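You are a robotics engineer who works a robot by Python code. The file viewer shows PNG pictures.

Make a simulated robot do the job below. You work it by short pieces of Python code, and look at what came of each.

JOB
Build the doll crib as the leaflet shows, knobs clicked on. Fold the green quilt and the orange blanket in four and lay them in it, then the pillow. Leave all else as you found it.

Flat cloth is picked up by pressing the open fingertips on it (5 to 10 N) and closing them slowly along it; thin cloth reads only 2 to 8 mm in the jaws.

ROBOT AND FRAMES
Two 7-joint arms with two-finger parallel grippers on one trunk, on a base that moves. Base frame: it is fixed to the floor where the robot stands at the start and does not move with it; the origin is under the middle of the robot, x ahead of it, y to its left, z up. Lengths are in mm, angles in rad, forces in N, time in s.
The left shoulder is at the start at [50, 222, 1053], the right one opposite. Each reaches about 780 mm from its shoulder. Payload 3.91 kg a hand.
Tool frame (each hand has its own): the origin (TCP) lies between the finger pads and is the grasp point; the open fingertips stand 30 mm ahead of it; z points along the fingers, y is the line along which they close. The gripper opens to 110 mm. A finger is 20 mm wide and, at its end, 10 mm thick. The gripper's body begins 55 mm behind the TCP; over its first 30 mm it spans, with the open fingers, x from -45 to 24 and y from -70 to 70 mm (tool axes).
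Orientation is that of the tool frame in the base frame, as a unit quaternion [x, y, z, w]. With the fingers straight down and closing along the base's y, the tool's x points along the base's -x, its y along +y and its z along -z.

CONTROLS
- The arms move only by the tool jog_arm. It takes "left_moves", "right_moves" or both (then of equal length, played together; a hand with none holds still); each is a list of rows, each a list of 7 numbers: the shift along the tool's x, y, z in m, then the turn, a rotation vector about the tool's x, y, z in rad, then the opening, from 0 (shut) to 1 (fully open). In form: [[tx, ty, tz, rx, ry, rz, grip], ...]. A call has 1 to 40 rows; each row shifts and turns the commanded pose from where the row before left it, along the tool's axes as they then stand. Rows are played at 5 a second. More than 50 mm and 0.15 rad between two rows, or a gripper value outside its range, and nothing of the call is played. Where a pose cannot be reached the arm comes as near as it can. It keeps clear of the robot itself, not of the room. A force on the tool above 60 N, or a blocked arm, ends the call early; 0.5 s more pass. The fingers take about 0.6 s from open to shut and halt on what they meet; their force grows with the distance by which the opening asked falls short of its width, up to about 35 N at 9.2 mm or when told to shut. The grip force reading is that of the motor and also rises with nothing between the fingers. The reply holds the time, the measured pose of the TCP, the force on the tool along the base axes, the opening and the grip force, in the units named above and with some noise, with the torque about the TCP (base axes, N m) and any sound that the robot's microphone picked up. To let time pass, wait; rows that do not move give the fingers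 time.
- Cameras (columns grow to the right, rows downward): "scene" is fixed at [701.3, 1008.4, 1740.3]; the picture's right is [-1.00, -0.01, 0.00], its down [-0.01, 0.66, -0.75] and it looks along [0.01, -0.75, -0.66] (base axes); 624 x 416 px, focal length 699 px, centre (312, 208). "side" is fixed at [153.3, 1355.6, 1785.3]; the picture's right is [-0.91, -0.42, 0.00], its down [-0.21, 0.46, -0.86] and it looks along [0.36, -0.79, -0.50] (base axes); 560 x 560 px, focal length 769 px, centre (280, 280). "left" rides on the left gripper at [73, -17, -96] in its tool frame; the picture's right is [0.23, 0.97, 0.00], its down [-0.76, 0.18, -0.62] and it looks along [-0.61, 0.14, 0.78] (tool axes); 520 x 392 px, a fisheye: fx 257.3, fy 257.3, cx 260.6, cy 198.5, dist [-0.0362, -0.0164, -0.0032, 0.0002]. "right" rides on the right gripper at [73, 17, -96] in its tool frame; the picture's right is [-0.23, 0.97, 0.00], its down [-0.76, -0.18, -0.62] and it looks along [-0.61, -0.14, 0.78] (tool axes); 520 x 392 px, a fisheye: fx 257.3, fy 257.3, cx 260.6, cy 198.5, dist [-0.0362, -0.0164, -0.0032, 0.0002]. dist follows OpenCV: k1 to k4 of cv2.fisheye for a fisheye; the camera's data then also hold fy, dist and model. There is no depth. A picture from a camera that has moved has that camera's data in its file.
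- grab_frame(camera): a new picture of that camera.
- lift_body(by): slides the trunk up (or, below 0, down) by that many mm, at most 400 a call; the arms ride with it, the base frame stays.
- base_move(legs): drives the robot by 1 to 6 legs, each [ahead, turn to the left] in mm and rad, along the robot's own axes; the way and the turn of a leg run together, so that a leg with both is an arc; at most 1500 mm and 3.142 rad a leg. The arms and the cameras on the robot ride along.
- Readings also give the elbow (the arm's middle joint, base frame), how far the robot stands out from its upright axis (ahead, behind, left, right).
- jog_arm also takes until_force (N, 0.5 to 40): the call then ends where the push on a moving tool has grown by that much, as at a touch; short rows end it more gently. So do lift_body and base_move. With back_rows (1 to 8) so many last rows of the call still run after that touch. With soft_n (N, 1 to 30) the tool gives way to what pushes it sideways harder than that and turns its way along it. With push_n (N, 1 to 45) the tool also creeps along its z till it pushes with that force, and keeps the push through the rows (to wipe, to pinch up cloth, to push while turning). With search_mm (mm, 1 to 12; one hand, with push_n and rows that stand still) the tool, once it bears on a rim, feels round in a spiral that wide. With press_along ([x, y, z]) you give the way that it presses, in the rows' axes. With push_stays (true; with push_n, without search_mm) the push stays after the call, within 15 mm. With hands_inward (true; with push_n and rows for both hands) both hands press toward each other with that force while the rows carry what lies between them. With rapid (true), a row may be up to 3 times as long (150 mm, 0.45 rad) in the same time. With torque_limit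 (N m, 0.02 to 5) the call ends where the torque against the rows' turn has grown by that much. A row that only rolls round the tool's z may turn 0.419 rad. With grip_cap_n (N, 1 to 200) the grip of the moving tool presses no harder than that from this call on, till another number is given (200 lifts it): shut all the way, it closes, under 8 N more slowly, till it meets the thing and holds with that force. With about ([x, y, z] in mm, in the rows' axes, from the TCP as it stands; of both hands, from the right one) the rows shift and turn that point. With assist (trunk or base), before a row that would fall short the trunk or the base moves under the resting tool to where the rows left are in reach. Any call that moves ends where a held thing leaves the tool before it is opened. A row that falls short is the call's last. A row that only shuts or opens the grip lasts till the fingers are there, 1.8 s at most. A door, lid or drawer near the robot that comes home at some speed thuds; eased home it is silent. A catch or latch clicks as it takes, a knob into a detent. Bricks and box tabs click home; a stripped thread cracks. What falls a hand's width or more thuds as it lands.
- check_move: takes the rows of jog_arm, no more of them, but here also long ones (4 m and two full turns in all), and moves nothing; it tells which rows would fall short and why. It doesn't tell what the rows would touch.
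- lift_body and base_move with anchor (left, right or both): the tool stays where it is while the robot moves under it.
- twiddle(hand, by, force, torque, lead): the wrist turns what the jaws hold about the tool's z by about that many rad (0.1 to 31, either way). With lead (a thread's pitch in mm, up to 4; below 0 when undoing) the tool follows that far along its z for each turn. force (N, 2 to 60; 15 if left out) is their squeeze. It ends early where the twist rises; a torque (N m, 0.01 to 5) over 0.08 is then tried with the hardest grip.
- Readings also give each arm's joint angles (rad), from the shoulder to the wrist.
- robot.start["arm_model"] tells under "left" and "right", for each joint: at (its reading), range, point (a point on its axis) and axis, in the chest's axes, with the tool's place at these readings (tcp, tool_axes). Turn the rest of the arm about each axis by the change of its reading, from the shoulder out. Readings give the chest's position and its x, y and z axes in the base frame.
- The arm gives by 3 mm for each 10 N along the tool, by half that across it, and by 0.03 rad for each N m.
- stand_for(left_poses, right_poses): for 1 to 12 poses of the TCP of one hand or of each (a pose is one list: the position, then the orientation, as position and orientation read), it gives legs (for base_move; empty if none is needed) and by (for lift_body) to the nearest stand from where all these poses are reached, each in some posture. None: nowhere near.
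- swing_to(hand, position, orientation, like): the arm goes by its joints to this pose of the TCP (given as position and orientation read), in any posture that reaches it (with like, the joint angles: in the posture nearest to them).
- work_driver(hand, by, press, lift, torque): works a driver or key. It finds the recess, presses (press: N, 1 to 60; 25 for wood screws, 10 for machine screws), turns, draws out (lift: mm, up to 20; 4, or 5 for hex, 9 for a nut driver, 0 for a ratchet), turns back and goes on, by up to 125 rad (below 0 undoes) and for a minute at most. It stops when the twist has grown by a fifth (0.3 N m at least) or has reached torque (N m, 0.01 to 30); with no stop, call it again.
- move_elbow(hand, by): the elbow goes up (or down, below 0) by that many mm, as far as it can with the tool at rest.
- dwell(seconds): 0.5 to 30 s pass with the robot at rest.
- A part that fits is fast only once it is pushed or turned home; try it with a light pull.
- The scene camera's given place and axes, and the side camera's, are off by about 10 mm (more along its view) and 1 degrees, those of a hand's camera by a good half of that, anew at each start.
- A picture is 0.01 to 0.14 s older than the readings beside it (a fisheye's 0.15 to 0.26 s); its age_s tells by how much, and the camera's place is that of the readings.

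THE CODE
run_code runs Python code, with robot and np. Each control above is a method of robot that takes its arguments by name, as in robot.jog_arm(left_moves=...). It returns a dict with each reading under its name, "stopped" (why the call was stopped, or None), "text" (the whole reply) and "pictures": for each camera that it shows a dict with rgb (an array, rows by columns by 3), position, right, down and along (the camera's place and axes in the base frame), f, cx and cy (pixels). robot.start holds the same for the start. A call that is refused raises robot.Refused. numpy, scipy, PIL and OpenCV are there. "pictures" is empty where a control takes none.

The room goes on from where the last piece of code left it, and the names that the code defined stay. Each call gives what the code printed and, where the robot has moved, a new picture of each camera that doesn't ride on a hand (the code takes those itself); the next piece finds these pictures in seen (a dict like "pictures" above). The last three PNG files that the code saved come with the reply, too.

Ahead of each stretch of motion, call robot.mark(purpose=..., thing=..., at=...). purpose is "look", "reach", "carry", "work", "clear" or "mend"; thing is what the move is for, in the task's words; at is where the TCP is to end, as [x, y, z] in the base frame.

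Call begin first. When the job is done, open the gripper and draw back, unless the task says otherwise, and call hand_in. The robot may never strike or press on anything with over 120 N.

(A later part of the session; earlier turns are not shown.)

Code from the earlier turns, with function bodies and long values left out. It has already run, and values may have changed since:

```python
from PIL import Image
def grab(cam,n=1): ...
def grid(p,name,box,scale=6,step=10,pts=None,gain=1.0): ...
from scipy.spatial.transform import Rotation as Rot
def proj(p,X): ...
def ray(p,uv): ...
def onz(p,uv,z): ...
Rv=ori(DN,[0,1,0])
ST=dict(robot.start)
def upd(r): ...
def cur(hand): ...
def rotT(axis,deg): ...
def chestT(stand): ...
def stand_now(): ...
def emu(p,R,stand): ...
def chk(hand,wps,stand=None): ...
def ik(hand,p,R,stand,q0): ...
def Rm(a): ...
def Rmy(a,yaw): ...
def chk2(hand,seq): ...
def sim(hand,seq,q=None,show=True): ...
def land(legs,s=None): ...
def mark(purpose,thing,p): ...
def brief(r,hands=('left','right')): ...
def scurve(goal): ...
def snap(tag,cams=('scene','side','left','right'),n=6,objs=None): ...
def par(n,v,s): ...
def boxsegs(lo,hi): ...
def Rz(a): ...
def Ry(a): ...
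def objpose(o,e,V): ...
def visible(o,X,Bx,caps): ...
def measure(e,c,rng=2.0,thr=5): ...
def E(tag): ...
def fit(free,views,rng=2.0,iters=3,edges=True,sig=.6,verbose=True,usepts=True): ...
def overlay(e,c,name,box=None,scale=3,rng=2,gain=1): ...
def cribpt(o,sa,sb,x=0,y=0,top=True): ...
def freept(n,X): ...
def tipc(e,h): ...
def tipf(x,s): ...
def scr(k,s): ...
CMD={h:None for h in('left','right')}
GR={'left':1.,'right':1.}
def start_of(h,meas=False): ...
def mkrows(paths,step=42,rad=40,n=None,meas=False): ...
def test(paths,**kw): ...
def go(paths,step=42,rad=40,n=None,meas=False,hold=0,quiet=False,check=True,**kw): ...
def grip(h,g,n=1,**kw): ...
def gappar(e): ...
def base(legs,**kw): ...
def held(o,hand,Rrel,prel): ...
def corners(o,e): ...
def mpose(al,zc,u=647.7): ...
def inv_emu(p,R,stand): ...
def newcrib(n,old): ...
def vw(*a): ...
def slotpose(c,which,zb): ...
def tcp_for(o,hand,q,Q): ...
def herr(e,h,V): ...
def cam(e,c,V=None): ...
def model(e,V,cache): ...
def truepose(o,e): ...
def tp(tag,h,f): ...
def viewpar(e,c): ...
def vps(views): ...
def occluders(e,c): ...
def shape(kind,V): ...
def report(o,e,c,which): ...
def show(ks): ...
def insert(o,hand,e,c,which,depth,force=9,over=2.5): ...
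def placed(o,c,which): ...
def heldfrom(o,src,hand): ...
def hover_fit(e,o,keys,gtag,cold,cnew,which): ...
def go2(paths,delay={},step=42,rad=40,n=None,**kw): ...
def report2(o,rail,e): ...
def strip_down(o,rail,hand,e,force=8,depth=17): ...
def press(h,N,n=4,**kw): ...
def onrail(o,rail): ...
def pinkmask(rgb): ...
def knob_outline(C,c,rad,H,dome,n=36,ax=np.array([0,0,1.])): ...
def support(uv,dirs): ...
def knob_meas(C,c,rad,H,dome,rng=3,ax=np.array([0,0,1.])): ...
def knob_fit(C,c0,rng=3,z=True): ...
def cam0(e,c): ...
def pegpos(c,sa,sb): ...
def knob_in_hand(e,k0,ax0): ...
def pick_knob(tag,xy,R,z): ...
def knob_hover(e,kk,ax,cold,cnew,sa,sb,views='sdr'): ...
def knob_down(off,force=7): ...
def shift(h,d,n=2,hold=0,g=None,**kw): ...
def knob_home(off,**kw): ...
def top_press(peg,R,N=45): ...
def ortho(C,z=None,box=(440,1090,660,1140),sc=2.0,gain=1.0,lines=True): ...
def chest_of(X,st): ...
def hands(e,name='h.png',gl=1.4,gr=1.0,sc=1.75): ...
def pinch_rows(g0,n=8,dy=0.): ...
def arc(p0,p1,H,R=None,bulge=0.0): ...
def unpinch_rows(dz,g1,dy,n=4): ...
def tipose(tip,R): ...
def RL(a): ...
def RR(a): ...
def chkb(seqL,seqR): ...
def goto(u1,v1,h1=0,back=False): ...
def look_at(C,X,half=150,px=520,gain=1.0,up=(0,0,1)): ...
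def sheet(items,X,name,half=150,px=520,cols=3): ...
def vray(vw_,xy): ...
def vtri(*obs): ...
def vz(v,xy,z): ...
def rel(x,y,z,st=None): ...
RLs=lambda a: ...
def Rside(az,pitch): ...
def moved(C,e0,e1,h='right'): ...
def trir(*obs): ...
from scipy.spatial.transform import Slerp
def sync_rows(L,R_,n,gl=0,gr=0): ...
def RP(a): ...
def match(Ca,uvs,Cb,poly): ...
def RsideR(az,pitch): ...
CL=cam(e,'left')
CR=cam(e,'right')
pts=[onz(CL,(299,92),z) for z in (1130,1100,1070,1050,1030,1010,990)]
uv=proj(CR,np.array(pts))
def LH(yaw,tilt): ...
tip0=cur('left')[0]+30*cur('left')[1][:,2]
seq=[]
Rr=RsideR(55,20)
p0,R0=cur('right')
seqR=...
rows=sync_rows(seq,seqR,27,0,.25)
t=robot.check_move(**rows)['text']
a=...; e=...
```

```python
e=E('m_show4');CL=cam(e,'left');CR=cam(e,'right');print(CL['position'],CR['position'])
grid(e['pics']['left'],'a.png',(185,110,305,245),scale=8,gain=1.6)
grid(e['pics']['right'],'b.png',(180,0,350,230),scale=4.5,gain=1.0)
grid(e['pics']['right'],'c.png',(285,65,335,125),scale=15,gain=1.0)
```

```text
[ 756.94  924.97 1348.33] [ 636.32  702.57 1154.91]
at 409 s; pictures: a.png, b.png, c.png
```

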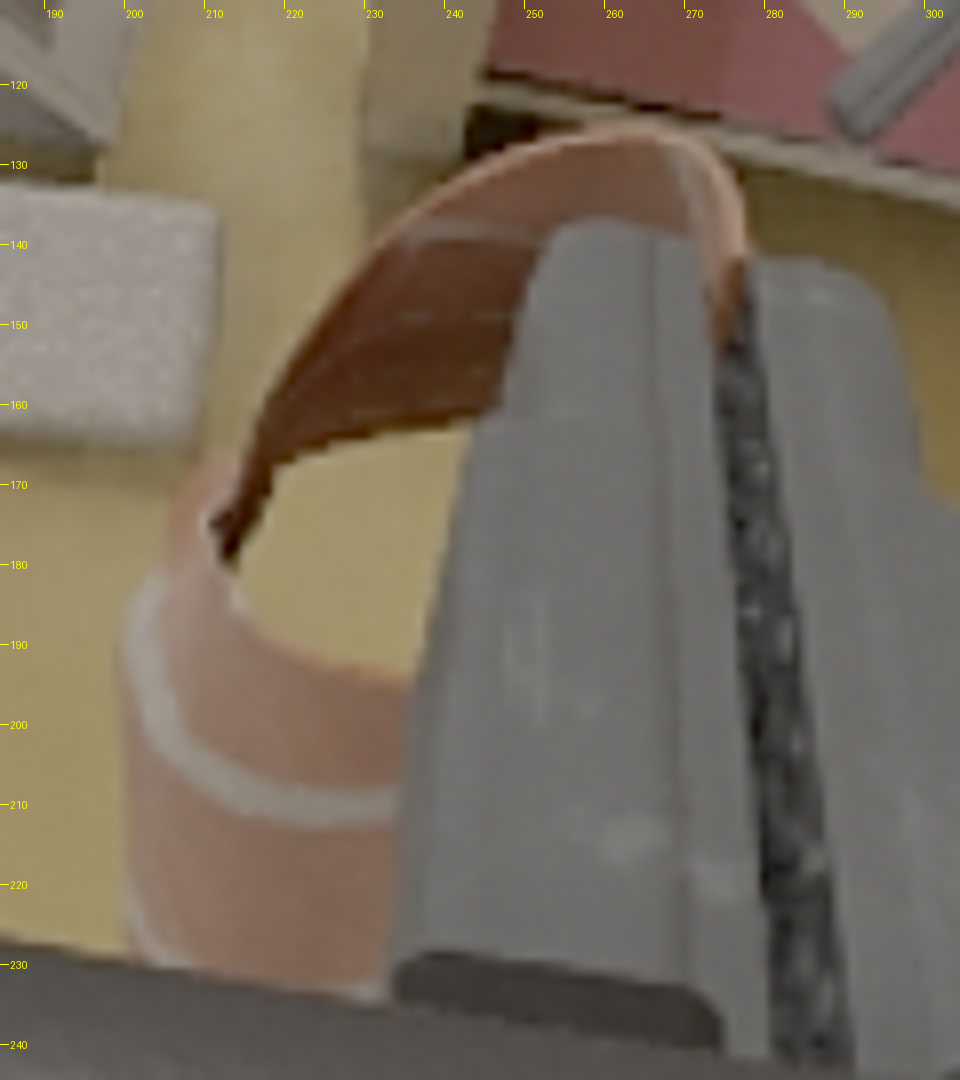

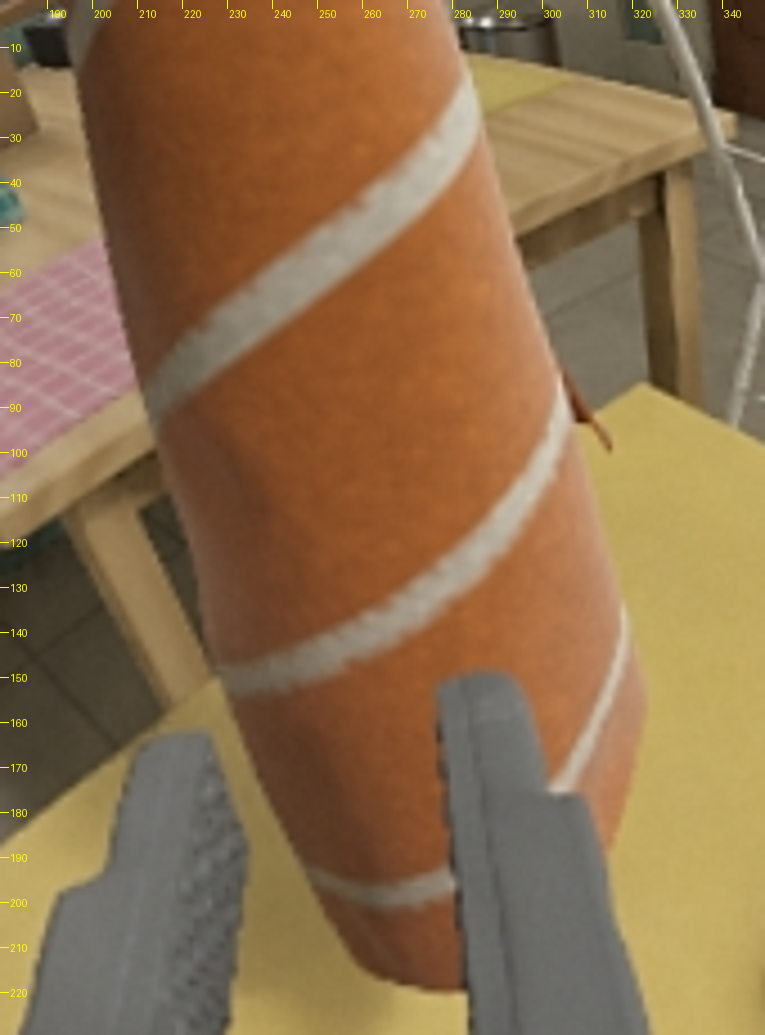

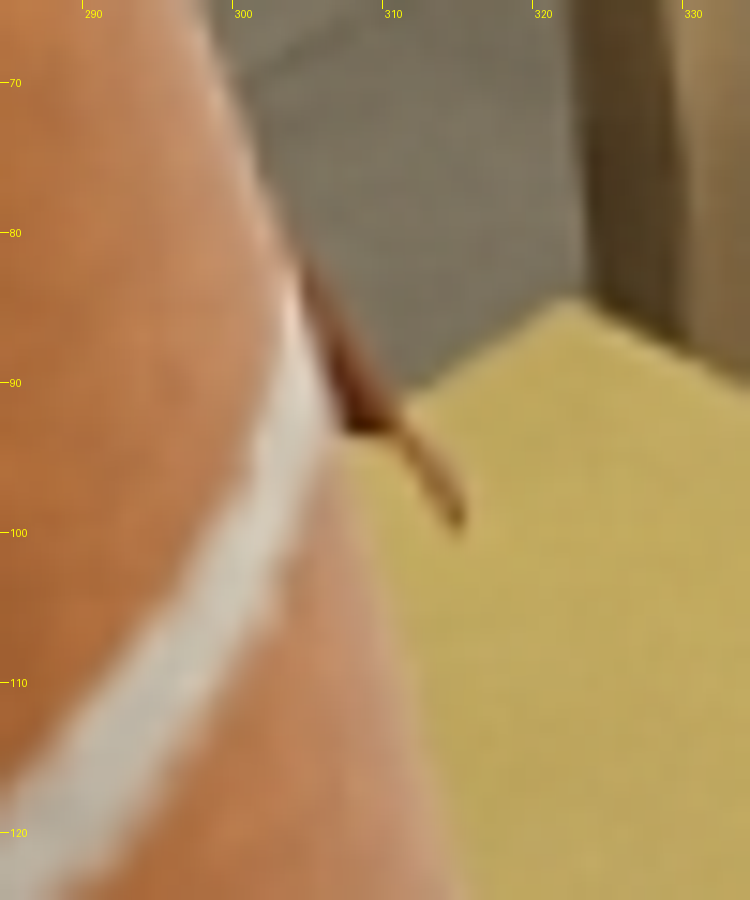

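```python
print(trir((CL,(212.5,166)),(CR,(315,100))))
for z in (1030,1020,1010,1000): print(z,onz(CR,(315,100),z),proj(CL,onz(CR,(315,100),z)[None]))
for uv in [(200,190),(205,175),(209,168),(213,166),(213,180),(218,168),(230,164),(243,162),(220,190),(235,195)]:
    print(uv,onz(CL,uv,1015).round(0))
for uv in [(215,95),(230,152),(300,75),(307,100),(322,155),(270,219)]:
    d=ray(CR,uv);print(uv,np.degrees(np.arctan2(d[1],d[0])).round(1),np.degrees(np.arcsin(d[2])).round(1))
```

```text
(array([778.6, 843.7, 996.9]), [0.5, 0.5])
1030 [ 748.42  814.27 1030.  ] [[239.5  142.98]]
1020 [ 757.39  823.21 1020.  ] [[231.06 150.34]]
1010 [ 766.37  832.15 1010.  ] [[223.   157.47]]
1000 [ 775.34  841.1  1000.  ] [[215.32 164.35]]
(200, 190) [ 788.  882. 1015.]
(205, 175) [ 785.  861. 1015.]
(209, 168) [ 782.  851. 1015.]
(213, 166) [ 777.  847. 1015.]
(213, 180) [ 774.  866. 1015.]
(218, 168) [ 770.  849. 1015.]
(230, 164) [ 755.  841. 1015.]
(243, 162) [ 739.  835. 1015.]
(220, 190) [ 762.  877. 1015.]
(235, 195) [ 742.  881. 1015.]
(215, 95) 70.7 -32.0
(230, 152) 73.3 -45.2
(300, 75) 48.1 -32.4
(307, 100) 47.1 -38.2
(322, 155) 43.7 -50.6
(270, 219) 69.8 -62.4
at 409 s; pictures: none, as the robot has not moved
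```

```python
Rg=RsideR(95,10)
pa=tipose((740,795,1020),RsideR(80,14));pb=tipose((794,796,1008),Rg);pc=tipose((793,818,1004),Rg)
mark('reach','orange blanket corner',pc[0])
r=go({'right':[(*pa,.3),(*pb,.33),(*pc,.33)]},step=30,rad=18,hold=2)
snap('m_show5');e=E('m_show5');CL=cam(e,'left');CR=cam(e,'right')
hands(e,'h.png')
grid(e['pics']['right'],'b.png',(170,60,330,220),scale=6,gain=1.0)
grid(e['pics']['left'],'a.png',(175,105,305,245),scale=7,gain=1.6)
```

```text
t 411.7 stopped: None
  right [ 795.8  788.3 1009.4] z [-0.087, 0.981, -0.173] x [-0.019, 0.172, 0.985] F [ 1.9 -1.3  2.2] M [-0.31  0.18  0.26] gap 37.4 0.0 q [1.244, 0.494, -1.283, 0.794, -0.449, 1.377, -1.653]
  > right joints allow a turn about the tool's z of: [5.061, -1.396]
at 412 s; pictures: scene, side, h.png, b.png, a.png
```

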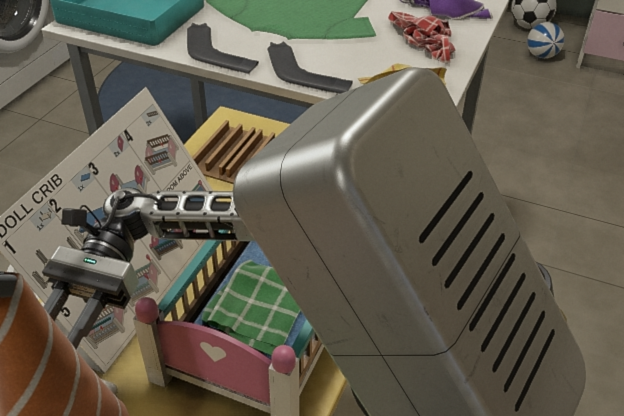

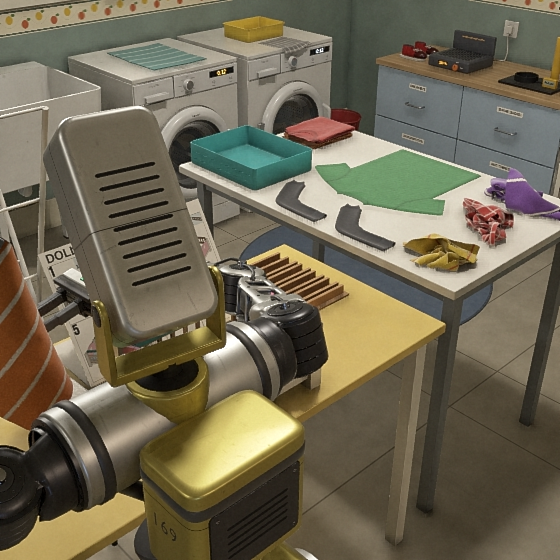

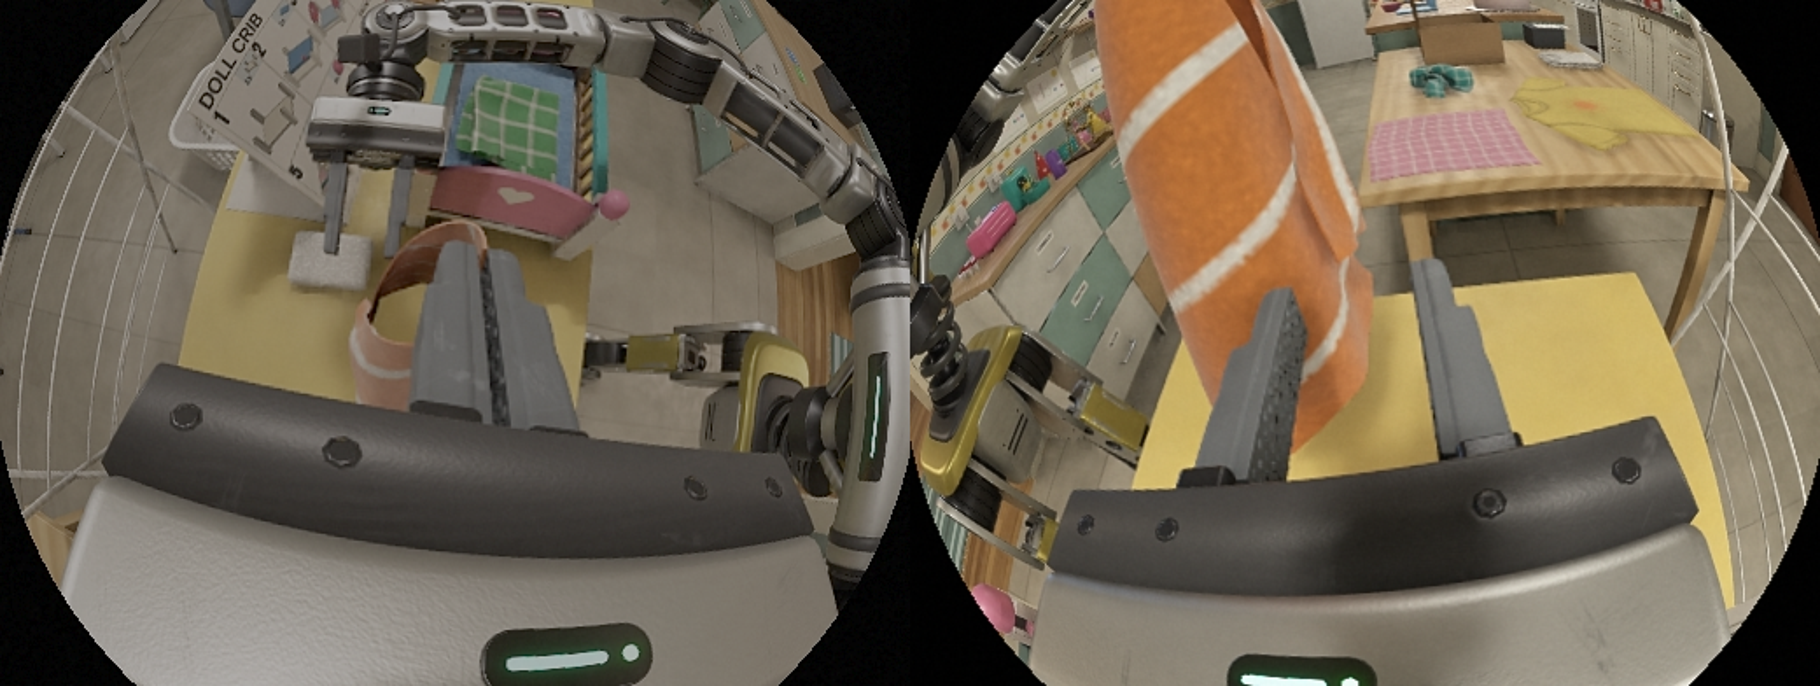

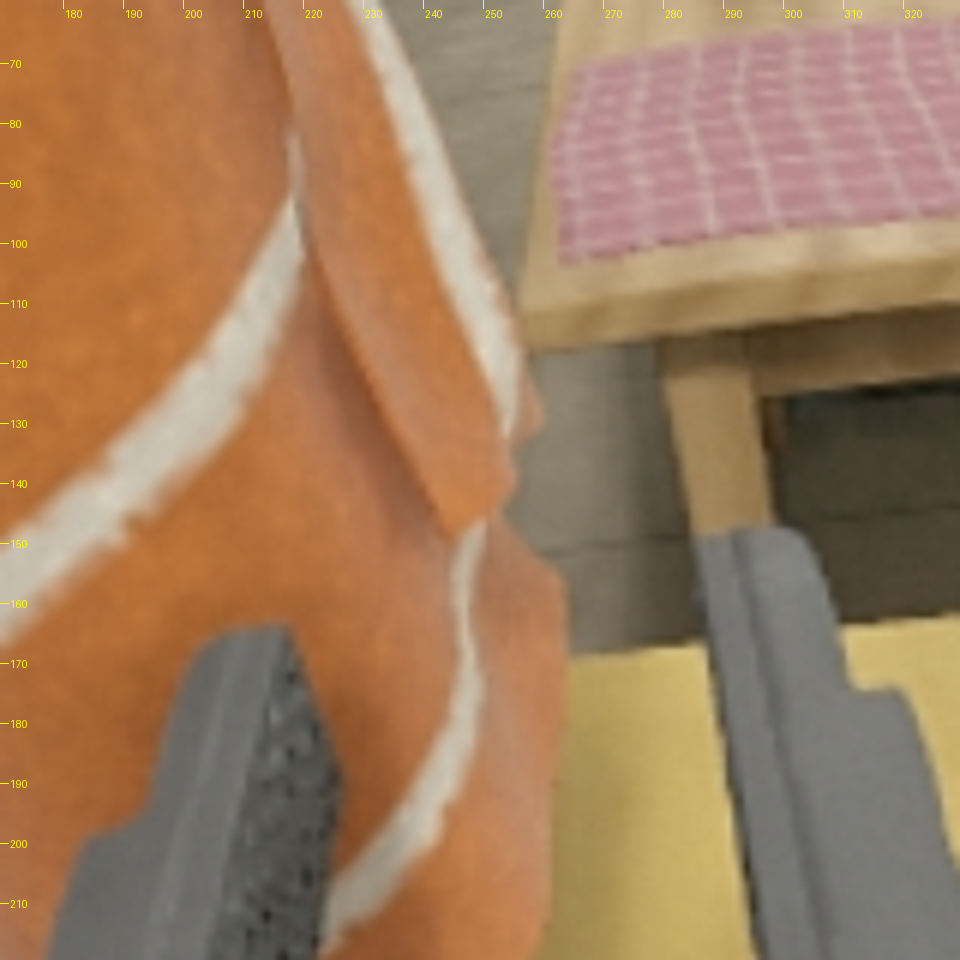

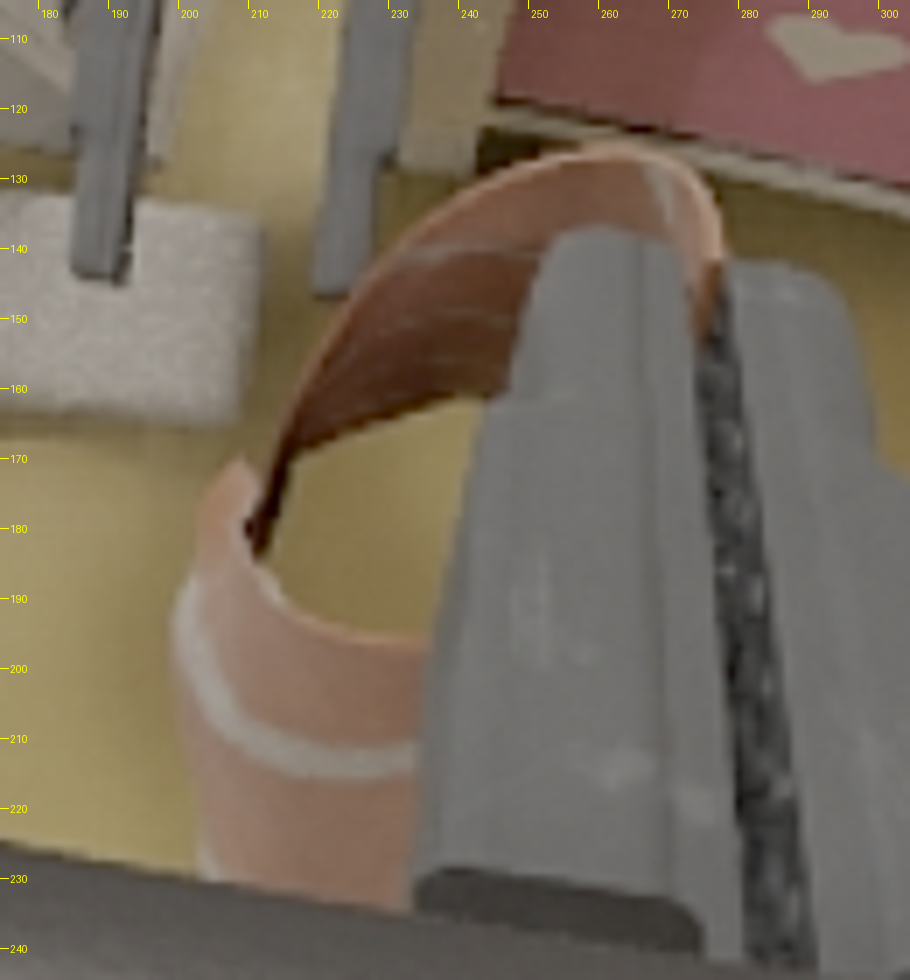

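```python
print(trir((CL,(209,170)),(CR,(246,150))))
import time
ims=[];ims2=[]
for i in range(6):
    robot.dwell(seconds=.5)
    p=grab('right',1);ims.append(p['rgb'][80:200,190:290])
    p=grab('left',1);ims2.append(np.clip(255*(p['rgb'][130:210,185:251]/255.)**(1/1.6),0,255).astype(np.uint8))
a=np.concatenate(ims,1);Image.fromarray(a).resize((a.shape[1]*3,a.shape[0]*3),Image.BICUBIC).save('a.png')
a=np.concatenate(ims2,1);Image.fromarray(a).resize((int(a.shape[1]*4.5),int(a.shape[0]*4.5)),Image.BICUBIC).save('b.png')
r=upd(robot.dwell(seconds=.5))
```

```text
(array([782.9, 849.7, 995.6]), [0.1, 0.1])
at 415 s; pictures: scene, side, a.png, b.png
```

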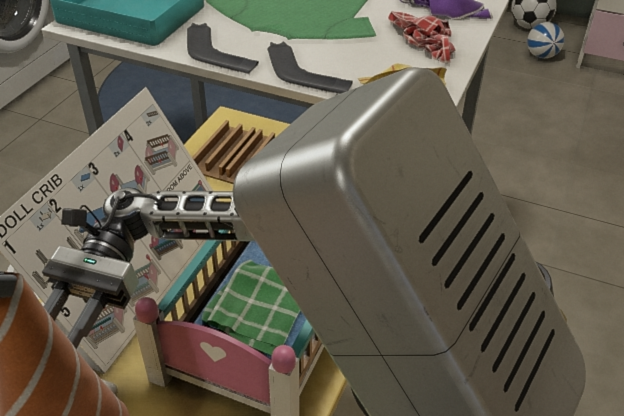

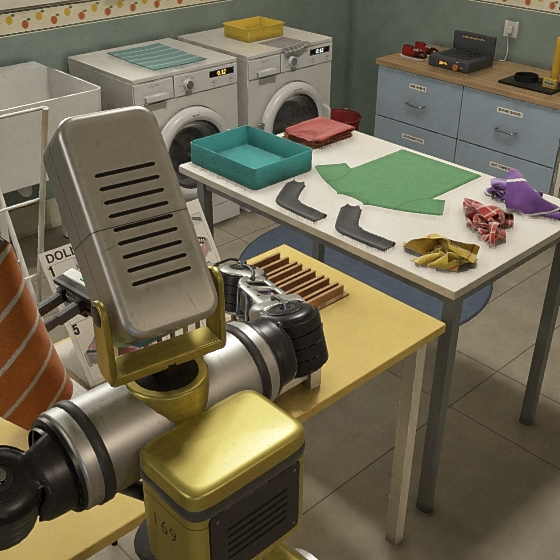

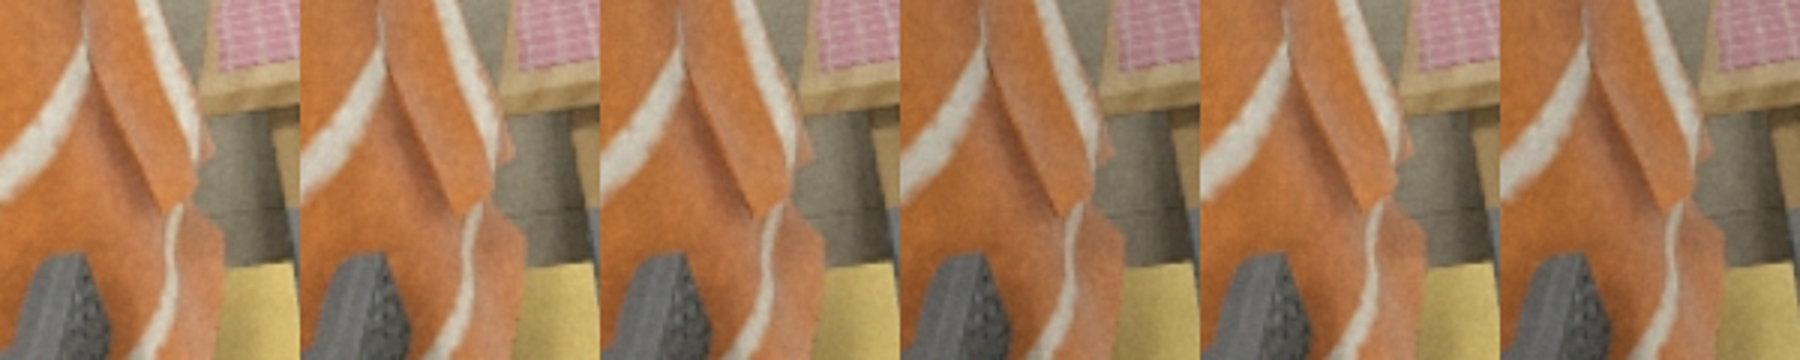

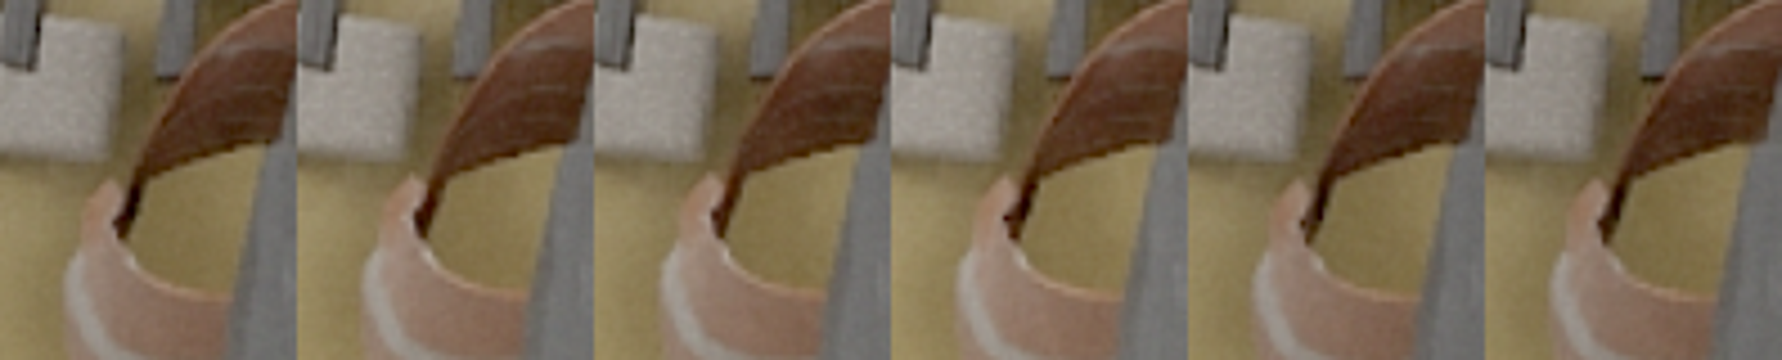

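```python
snap('m_show6',cams=('left','right'));e=E('m_show6');CL=cam(e,'left');CR=cam(e,'right')
for uv in[(246,150),(238,135),(232,125),(220,100)]:
    d=ray(CR,uv);o=CR['position'];print(uv,[(o+d*(v-o[1])/d[1]).round(1) for v in(850,855)])
def padpose(c,R,gap=37.4): return tipose(np.array(c,float)+R[:,1]*gap/2,R)
Rg=RsideR(97,10)
r=go({'right':[(*padpose((779.5,836,996),Rg),.33),(*padpose((778.8,854,994.5),Rg),.33)]},step=9,rad=4,hold=3)
snap('m_in1',cams=('left','right'));e=E('m_in1')
grid(e['pics']['right'],'b.png',(160,90,320,250),scale=6,gain=1.0)
grid(e['pics']['left'],'a.png',(165,115,275,225),scale=8,gain=1.6)
```

```text
(246, 150) [array([782.9, 850. , 995.3]), array([781.5, 855. , 991.5])]
(238, 135) [array([ 780.9,  850. , 1008.9]), array([ 779.4,  855. , 1005.6])]
(232, 125) [array([ 779.2,  850. , 1017.5]), array([ 777.6,  855. , 1014.5])]
(220, 100) [array([ 777.1,  850. , 1037.3]), array([ 775.5,  855. , 1034.9])]
t 417.1 stopped: None
  right [ 801.3  826.8 1000.6] z [-0.116, 0.979, -0.17] x [-0.022, 0.168, 0.986] F [ 0.7 -1.2  0.8] M [0.19 0.   0.  ] gap 37.4 0.1 q [1.248, 0.372, -1.286, 0.688, -0.466, 1.386, -1.674]
  > right joints allow a turn about the tool's z of: [4.887, -1.396]
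at 417 s; pictures: scene, side, b.png, a.png
```

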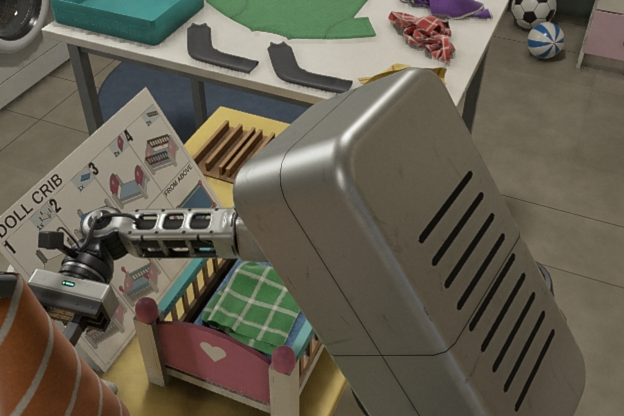

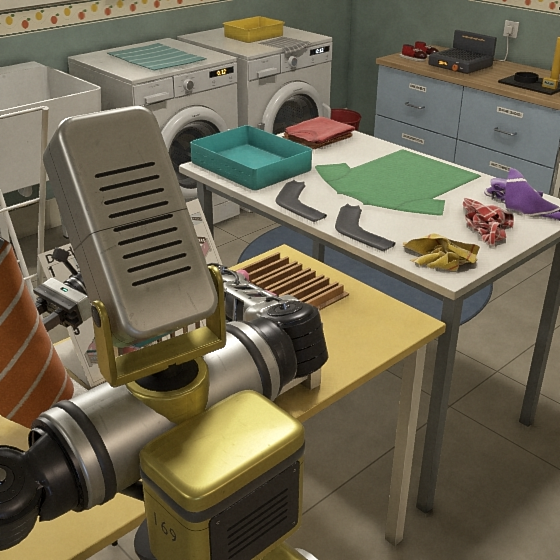

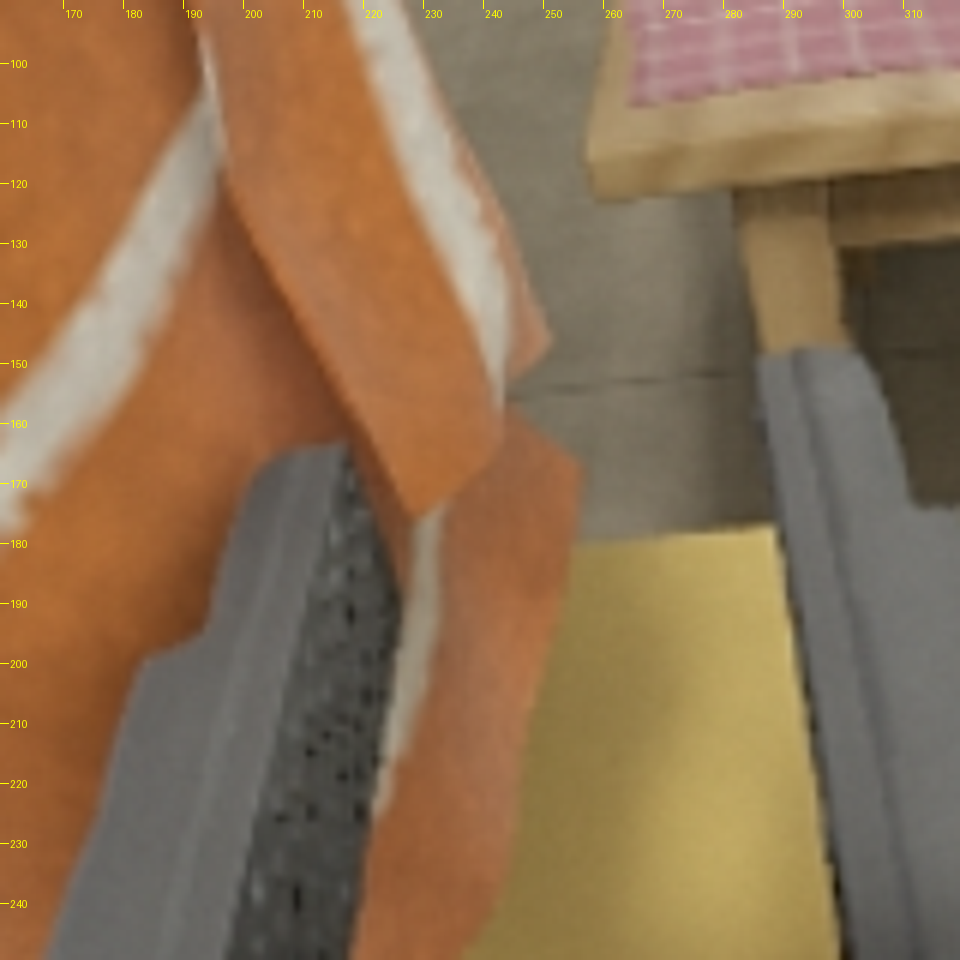

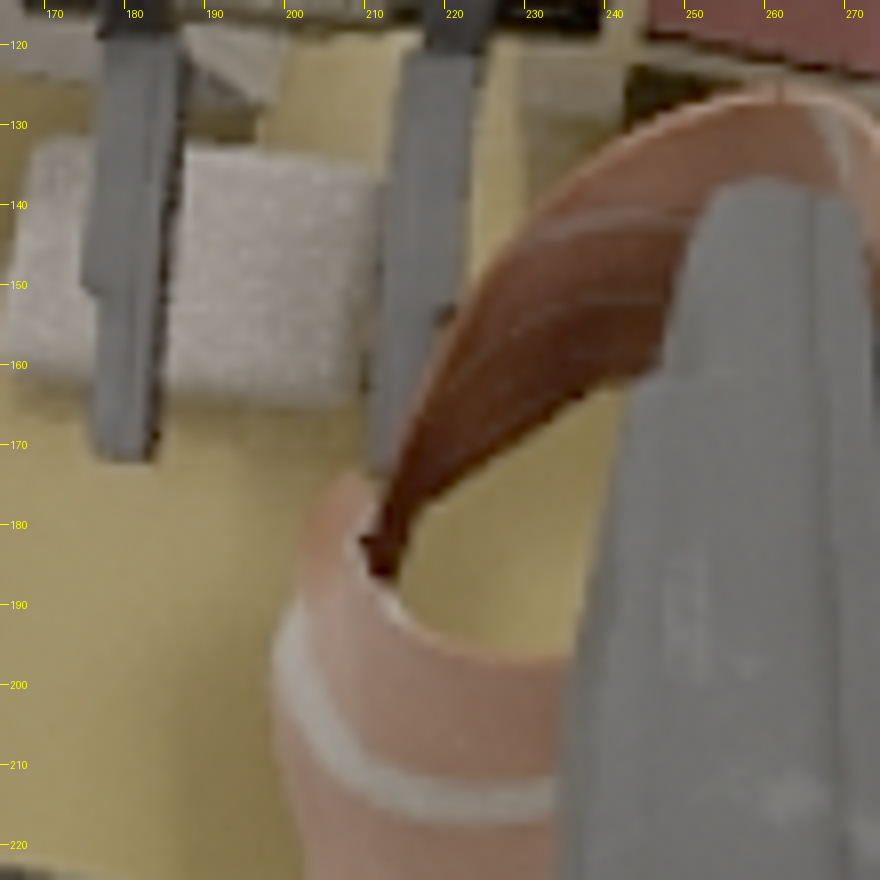

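```python
CL=cam(e,'left');CR=cam(e,'right');print(trir((CL,(208,172.5)),(CR,(229,176))))
r=go({'right':[(*padpose((779.3,861,993),RsideR(94,10)),.33),(*padpose((784,870,993),RsideR(86,10)),.33),(*padpose((788,877,993.5),RsideR(80,10)),.33)]},step=7,rad=4,hold=3)
snap('m_in2',cams=('left','right'));e=E('m_in2')
grid(e['pics']['right'],'b.png',(160,90,320,250),scale=6,gain=1.0)
grid(e['pics']['left'],'a.png',(165,115,275,225),scale=8,gain=1.6)
```

```text
(array([783.1, 853.4, 996.1]), [0.3, 0.3])
t 421.1 stopped: None
  right [801.9 844.7 999.7] z [0.174, 0.97, -0.172] x [0.028, 0.169, 0.985] F [ 1.2 -0.7  2.7] M [-0.32  0.2   0.17] gap 37.4 0.1 q [1.18, 0.571, -1.314, 1.166, -0.463, 0.831, -1.543]
  > right joints allow a turn about the tool's z of: [5.236, -1.745]
at 421 s; pictures: scene, side, b.png, a.png
```

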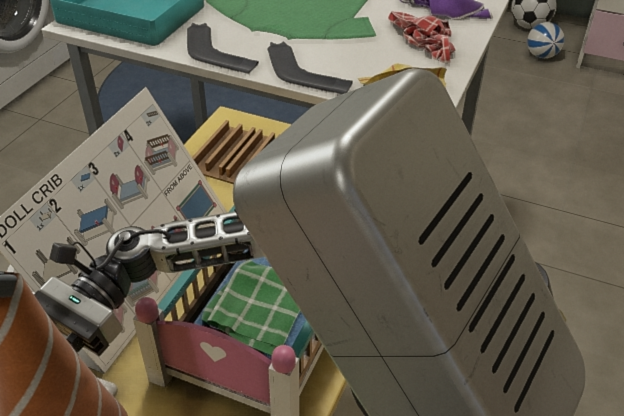

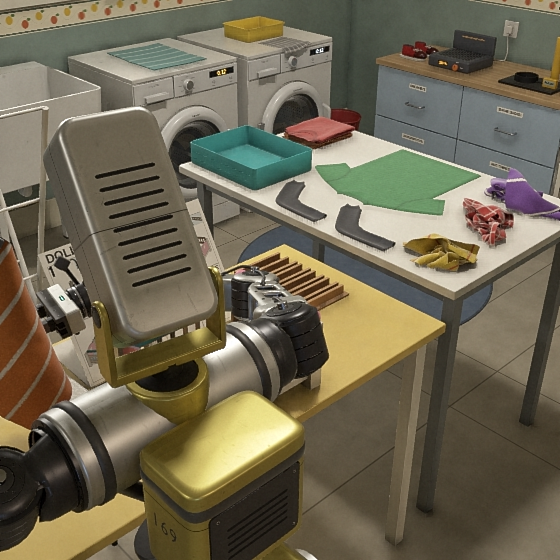

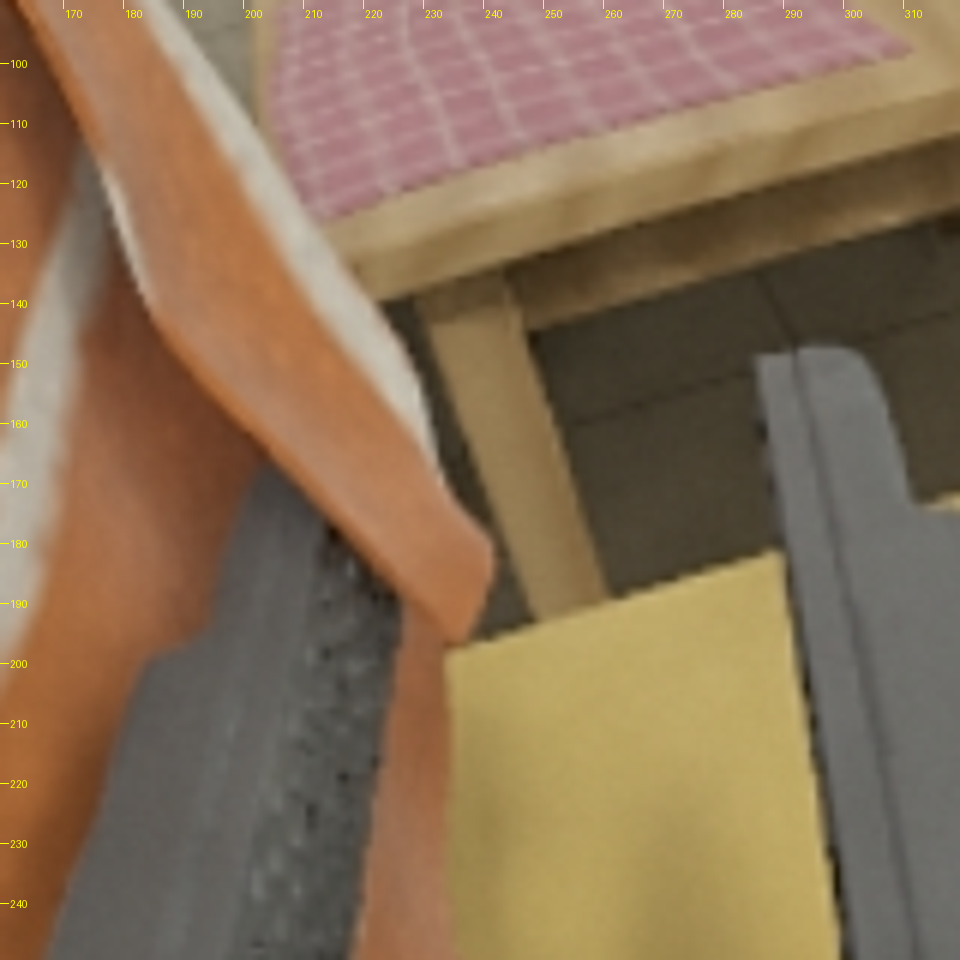

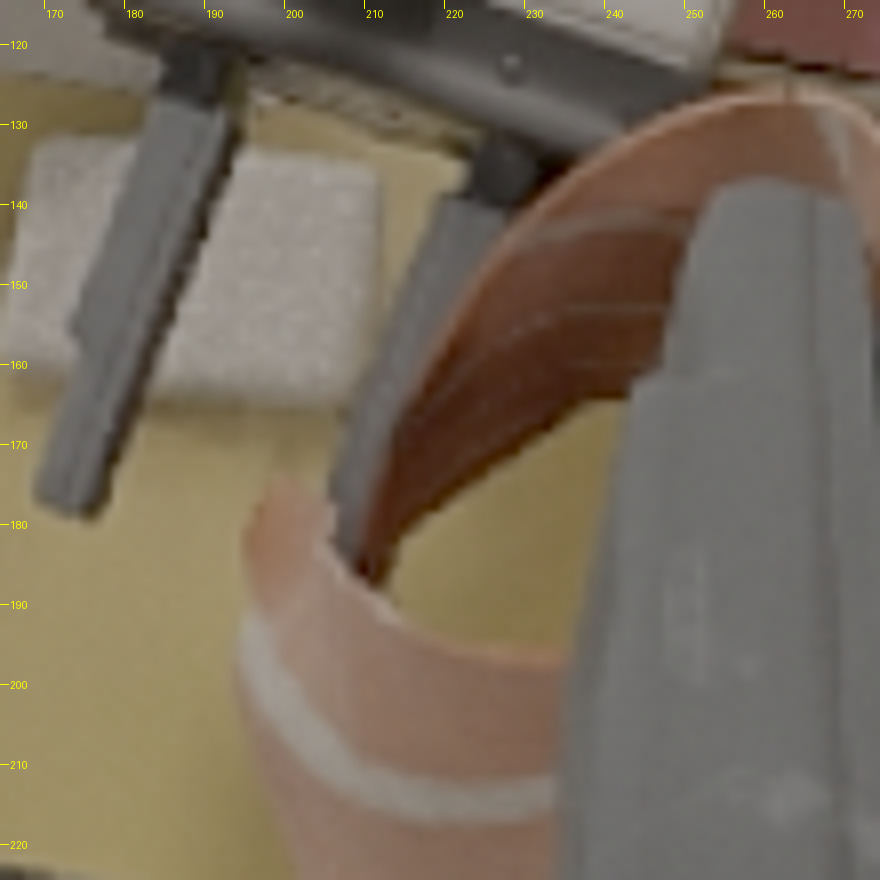

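```python
CL=cam(e,'left');CR=cam(e,'right');X,res=trir((CL,(199,174)),(CR,(236,197)));print(X,res)
p,R=cur('right');print('corner in tool',(R.T@(X-p)).round(1))
X2,res=trir((CL,(195,181)),(CR,(242,181)));print(X2,res,(R.T@(X2-p)).round(1))
X3,res=trir((CL,(206,177)),(CR,(186,142)));print(X3,res,(R.T@(X3-p)).round(1))
```

```text
[794.5 857.4 995.5] [1.1, 1.1]
corner in tool [-2.2 -9.5 11.8]
[798.9 868.2 995. ] [0.4, 0.4] [-0.7 -7.1 23.1]
[ 781.2  866.5 1031.8] [0.9, 0.9] [ 34.7 -24.2  12.1]
at 421 s; pictures: none, as the robot has not moved
```

```python
rows=[[0,-.004,.001,0,0,0,.24],[0,-.004,.001,0,0,0,.15],[0,-.004,0,0,0,0,.07],[0,0,0,0,0,0,0],[0,0,0,0,0,0,0]]
r=upd(robot.jog_arm(right_moves=rows,grip_cap_n=200));GR['right']=0;CMD['right']=None;brief(r)
snap('m_gr',cams=('left','right'));e=E('m_gr')
grid(e['pics']['right'],'b.png',(160,60,320,220),scale=6,gain=1.0)
grid(e['pics']['left'],'a.png',(165,115,275,225),scale=8,gain=1.6)
```

```text
t 422.8 stopped: None
  left [ 734.9  901.8 1234.1] z [-0.004, -0.71, -0.704] x [0.001, -0.704, 0.71] F [0.2 0.3 5.2] M [ 0.58 -0.11 -0.15] gap 1.7 35.1 q [2.021, 0.429, -1.614, 1.18, 2.449, -1.281, 2.367]
  right [790.5 848.5 999. ] z [0.176, 0.969, -0.172] x [0.028, 0.169, 0.985] F [-0.3 -1.   1.2] M [ 0.06  0.2  -0.01] gap 1.9 27.8 q [1.168, 0.6, -1.318, 1.239, -0.471, 0.787, -1.529]
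  > right joints allow a turn about the tool's z of: [5.236, -1.745]
at 423 s; pictures: scene, side, b.png, a.png
```

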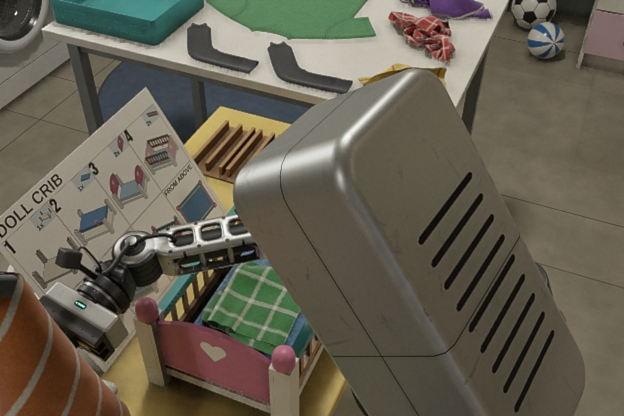

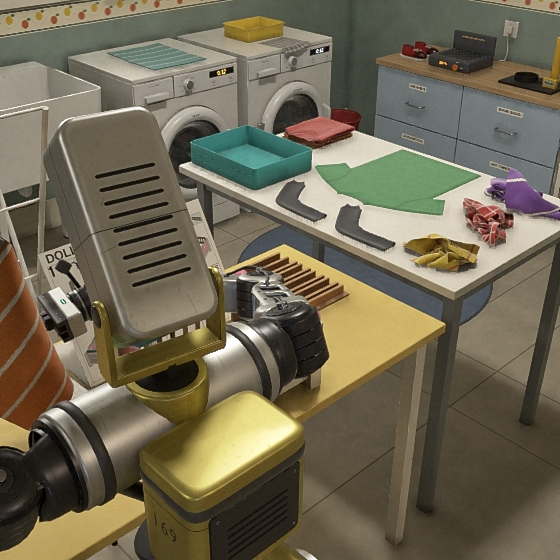

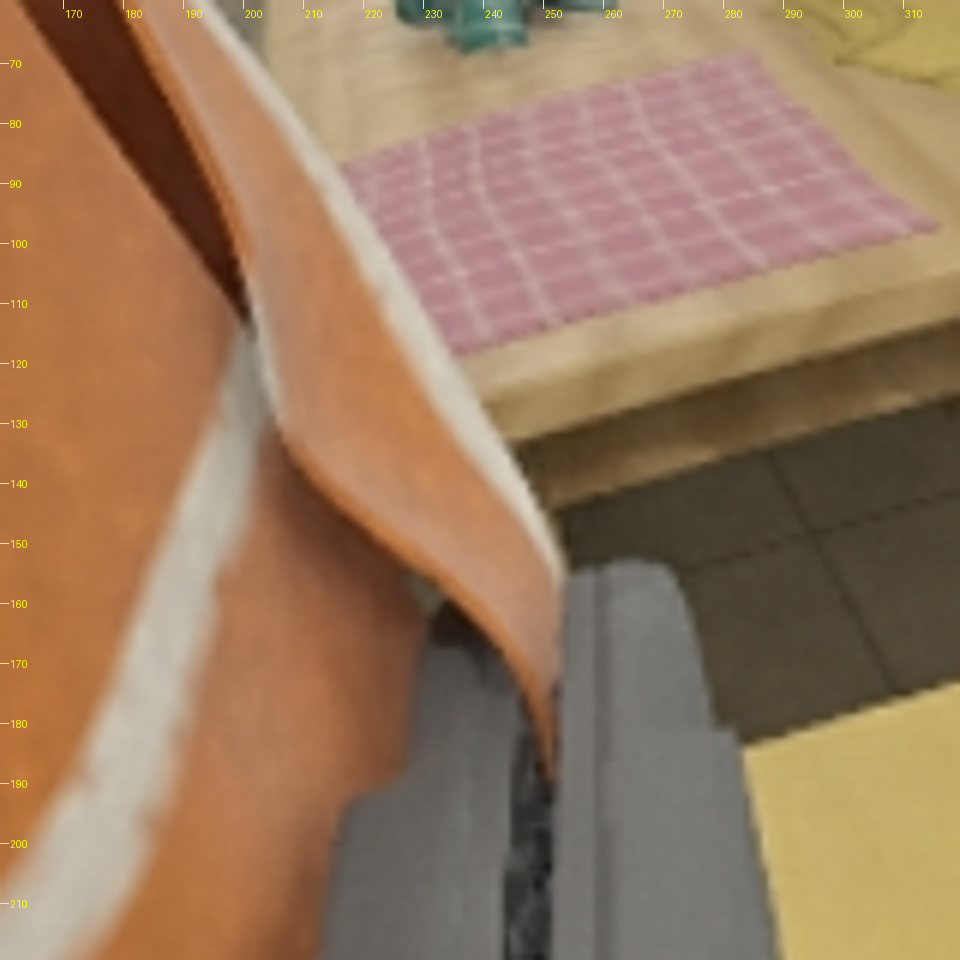

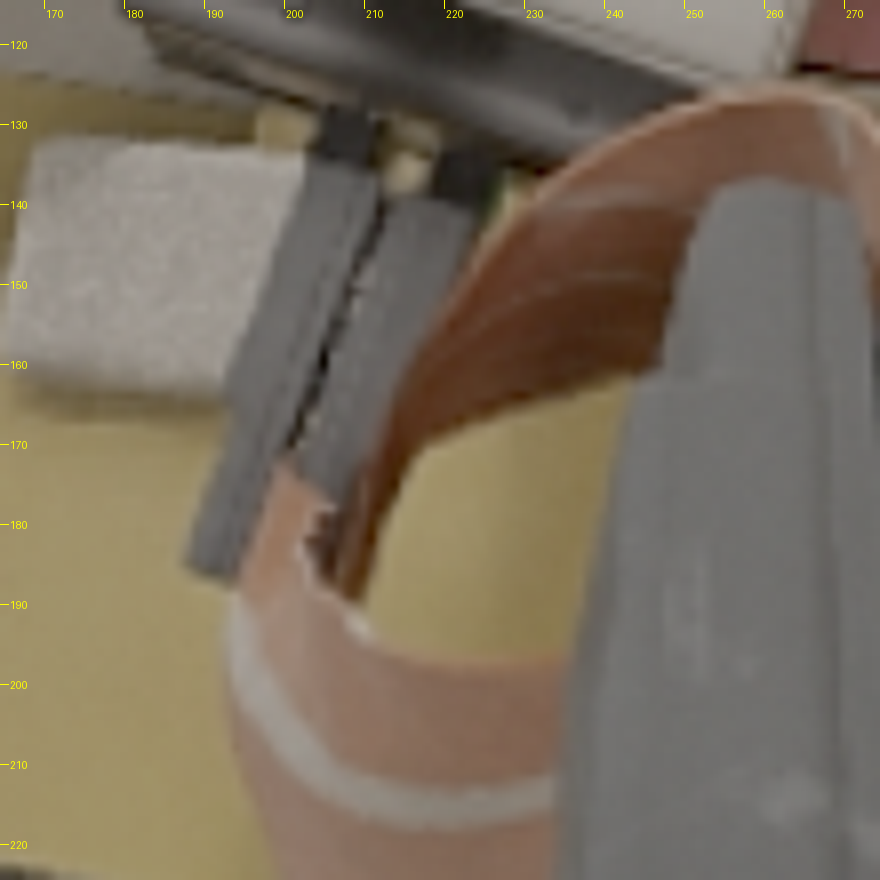

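```python
oL=np.array([-10,0,21.]);oR=np.array([10,0,11.])
pL,RL0=cur('left');pR,RR0=cur('right')
cL0=pL+RL0@oL;cR0=pR+RR0@oR;d0=cR0-cL0;D0=np.linalg.norm(d0);az0=np.degrees(np.arctan2(d0[1],d0[0]));el0=np.degrees(np.arcsin(d0[2]/D0))
print(cL0,cR0,D0,az0,el0)
S=np.linspace(0,1,11)[1:]
ip=lambda s,xs,ys: float(np.interp(s,xs,ys))
seqL=[];seqR=[]
for s in S:
    az=np.radians(ip(s,[0,.5,.7,1],[az0,-80,-90,-90]));el=np.radians(ip(s,[0,.3,.6,1],[el0,-58,-33,0]));D=ip(s,[0,.15,.7,1],[D0,200,196,210])
    d=D*np.array([np.cos(az)*np.cos(el),np.sin(az)*np.cos(el),np.sin(el)])
    cR=np.array([ip(s,[0,1],[cR0[0],560]),ip(s,[0,.5,1],[cR0[1],805,796]),ip(s,[0,.3,.6,1],[cR0[2],1030,1060,1095])])
    cL=cR-d
    Rl=LH(180*(1-s),45*(1-s));Rr=RsideR(ip(s,[0,.5,1],[80,90,90]),ip(s,[0,.3,.6,1],[10,24,52,89.99]))
    seqL.append((cL-Rl@oL,Rl));seqR.append((cR-Rr@oR,Rr));print(round(s,1),cL.round(0),cR.round(0))
def hpts(p,R,h):
    sg=-1 if h=='left' else 1
    P=[[x,y,z] for x in(-10,10) for y in(-14,14) for z in(30,0,-30,-55)]+[[x,y,z] for x in(-47,-10,24) for y in(-57,0,57) for z in(-55,-85,-125)]+[[x,sg*17+y,z] for x in(50,80,107) for y in(-22,22) for z in(-85,-125)]+[[x,y,z] for x in(-45,45) for y in(-45,45) for z in(-160,-200,-240)]
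    return p+np.array(P,float)@R.T
from scipy.spatial.distance import cdist
print([round(cdist(hpts(*a,'left'),hpts(*b,'right')).min()) for a,b in zip(seqL,seqR)])
rows=sync_rows(seqL,seqR,26,0,0)
print(max(np.linalg.norm(np.array(rows['left_moves'])[:,3:6],axis=1)))
print(robot.check_move(**rows)['text'])
```

```text
[ 734.83  893.98 1212.21] [ 792.76  860.83 1006.96] 215.82709332736732 -29.777505512218955 -71.98580562154852
0.1 [ 709.  900. 1204.] [ 769.  850. 1015.]
0.2 [ 687.  909. 1200.] [ 746.  838. 1022.]
0.3 [ 670.  919. 1199.] [ 723.  827. 1030.]
0.4 [ 656.  937. 1191.] [ 700.  816. 1040.]
0.5 [ 651.  951. 1180.] [ 676.  805. 1050.]
0.6 [ 639.  968. 1167.] [ 653.  803. 1060.]
0.7 [ 630.  979. 1151.] [ 630.  801. 1069.]
0.8 [ 607.  992. 1134.] [ 607.  800. 1078.]
0.9 [ 583. 1001. 1116.] [ 583.  798. 1086.]
1.0 [ 560. 1006. 1095.] [ 560.  796. 1095.]
[127, 128, 134, 134, 106, 83, 65, 61, 75, 77]
0.12949979089868974
every row is in reach
at 423 s; pictures: scene, side
```

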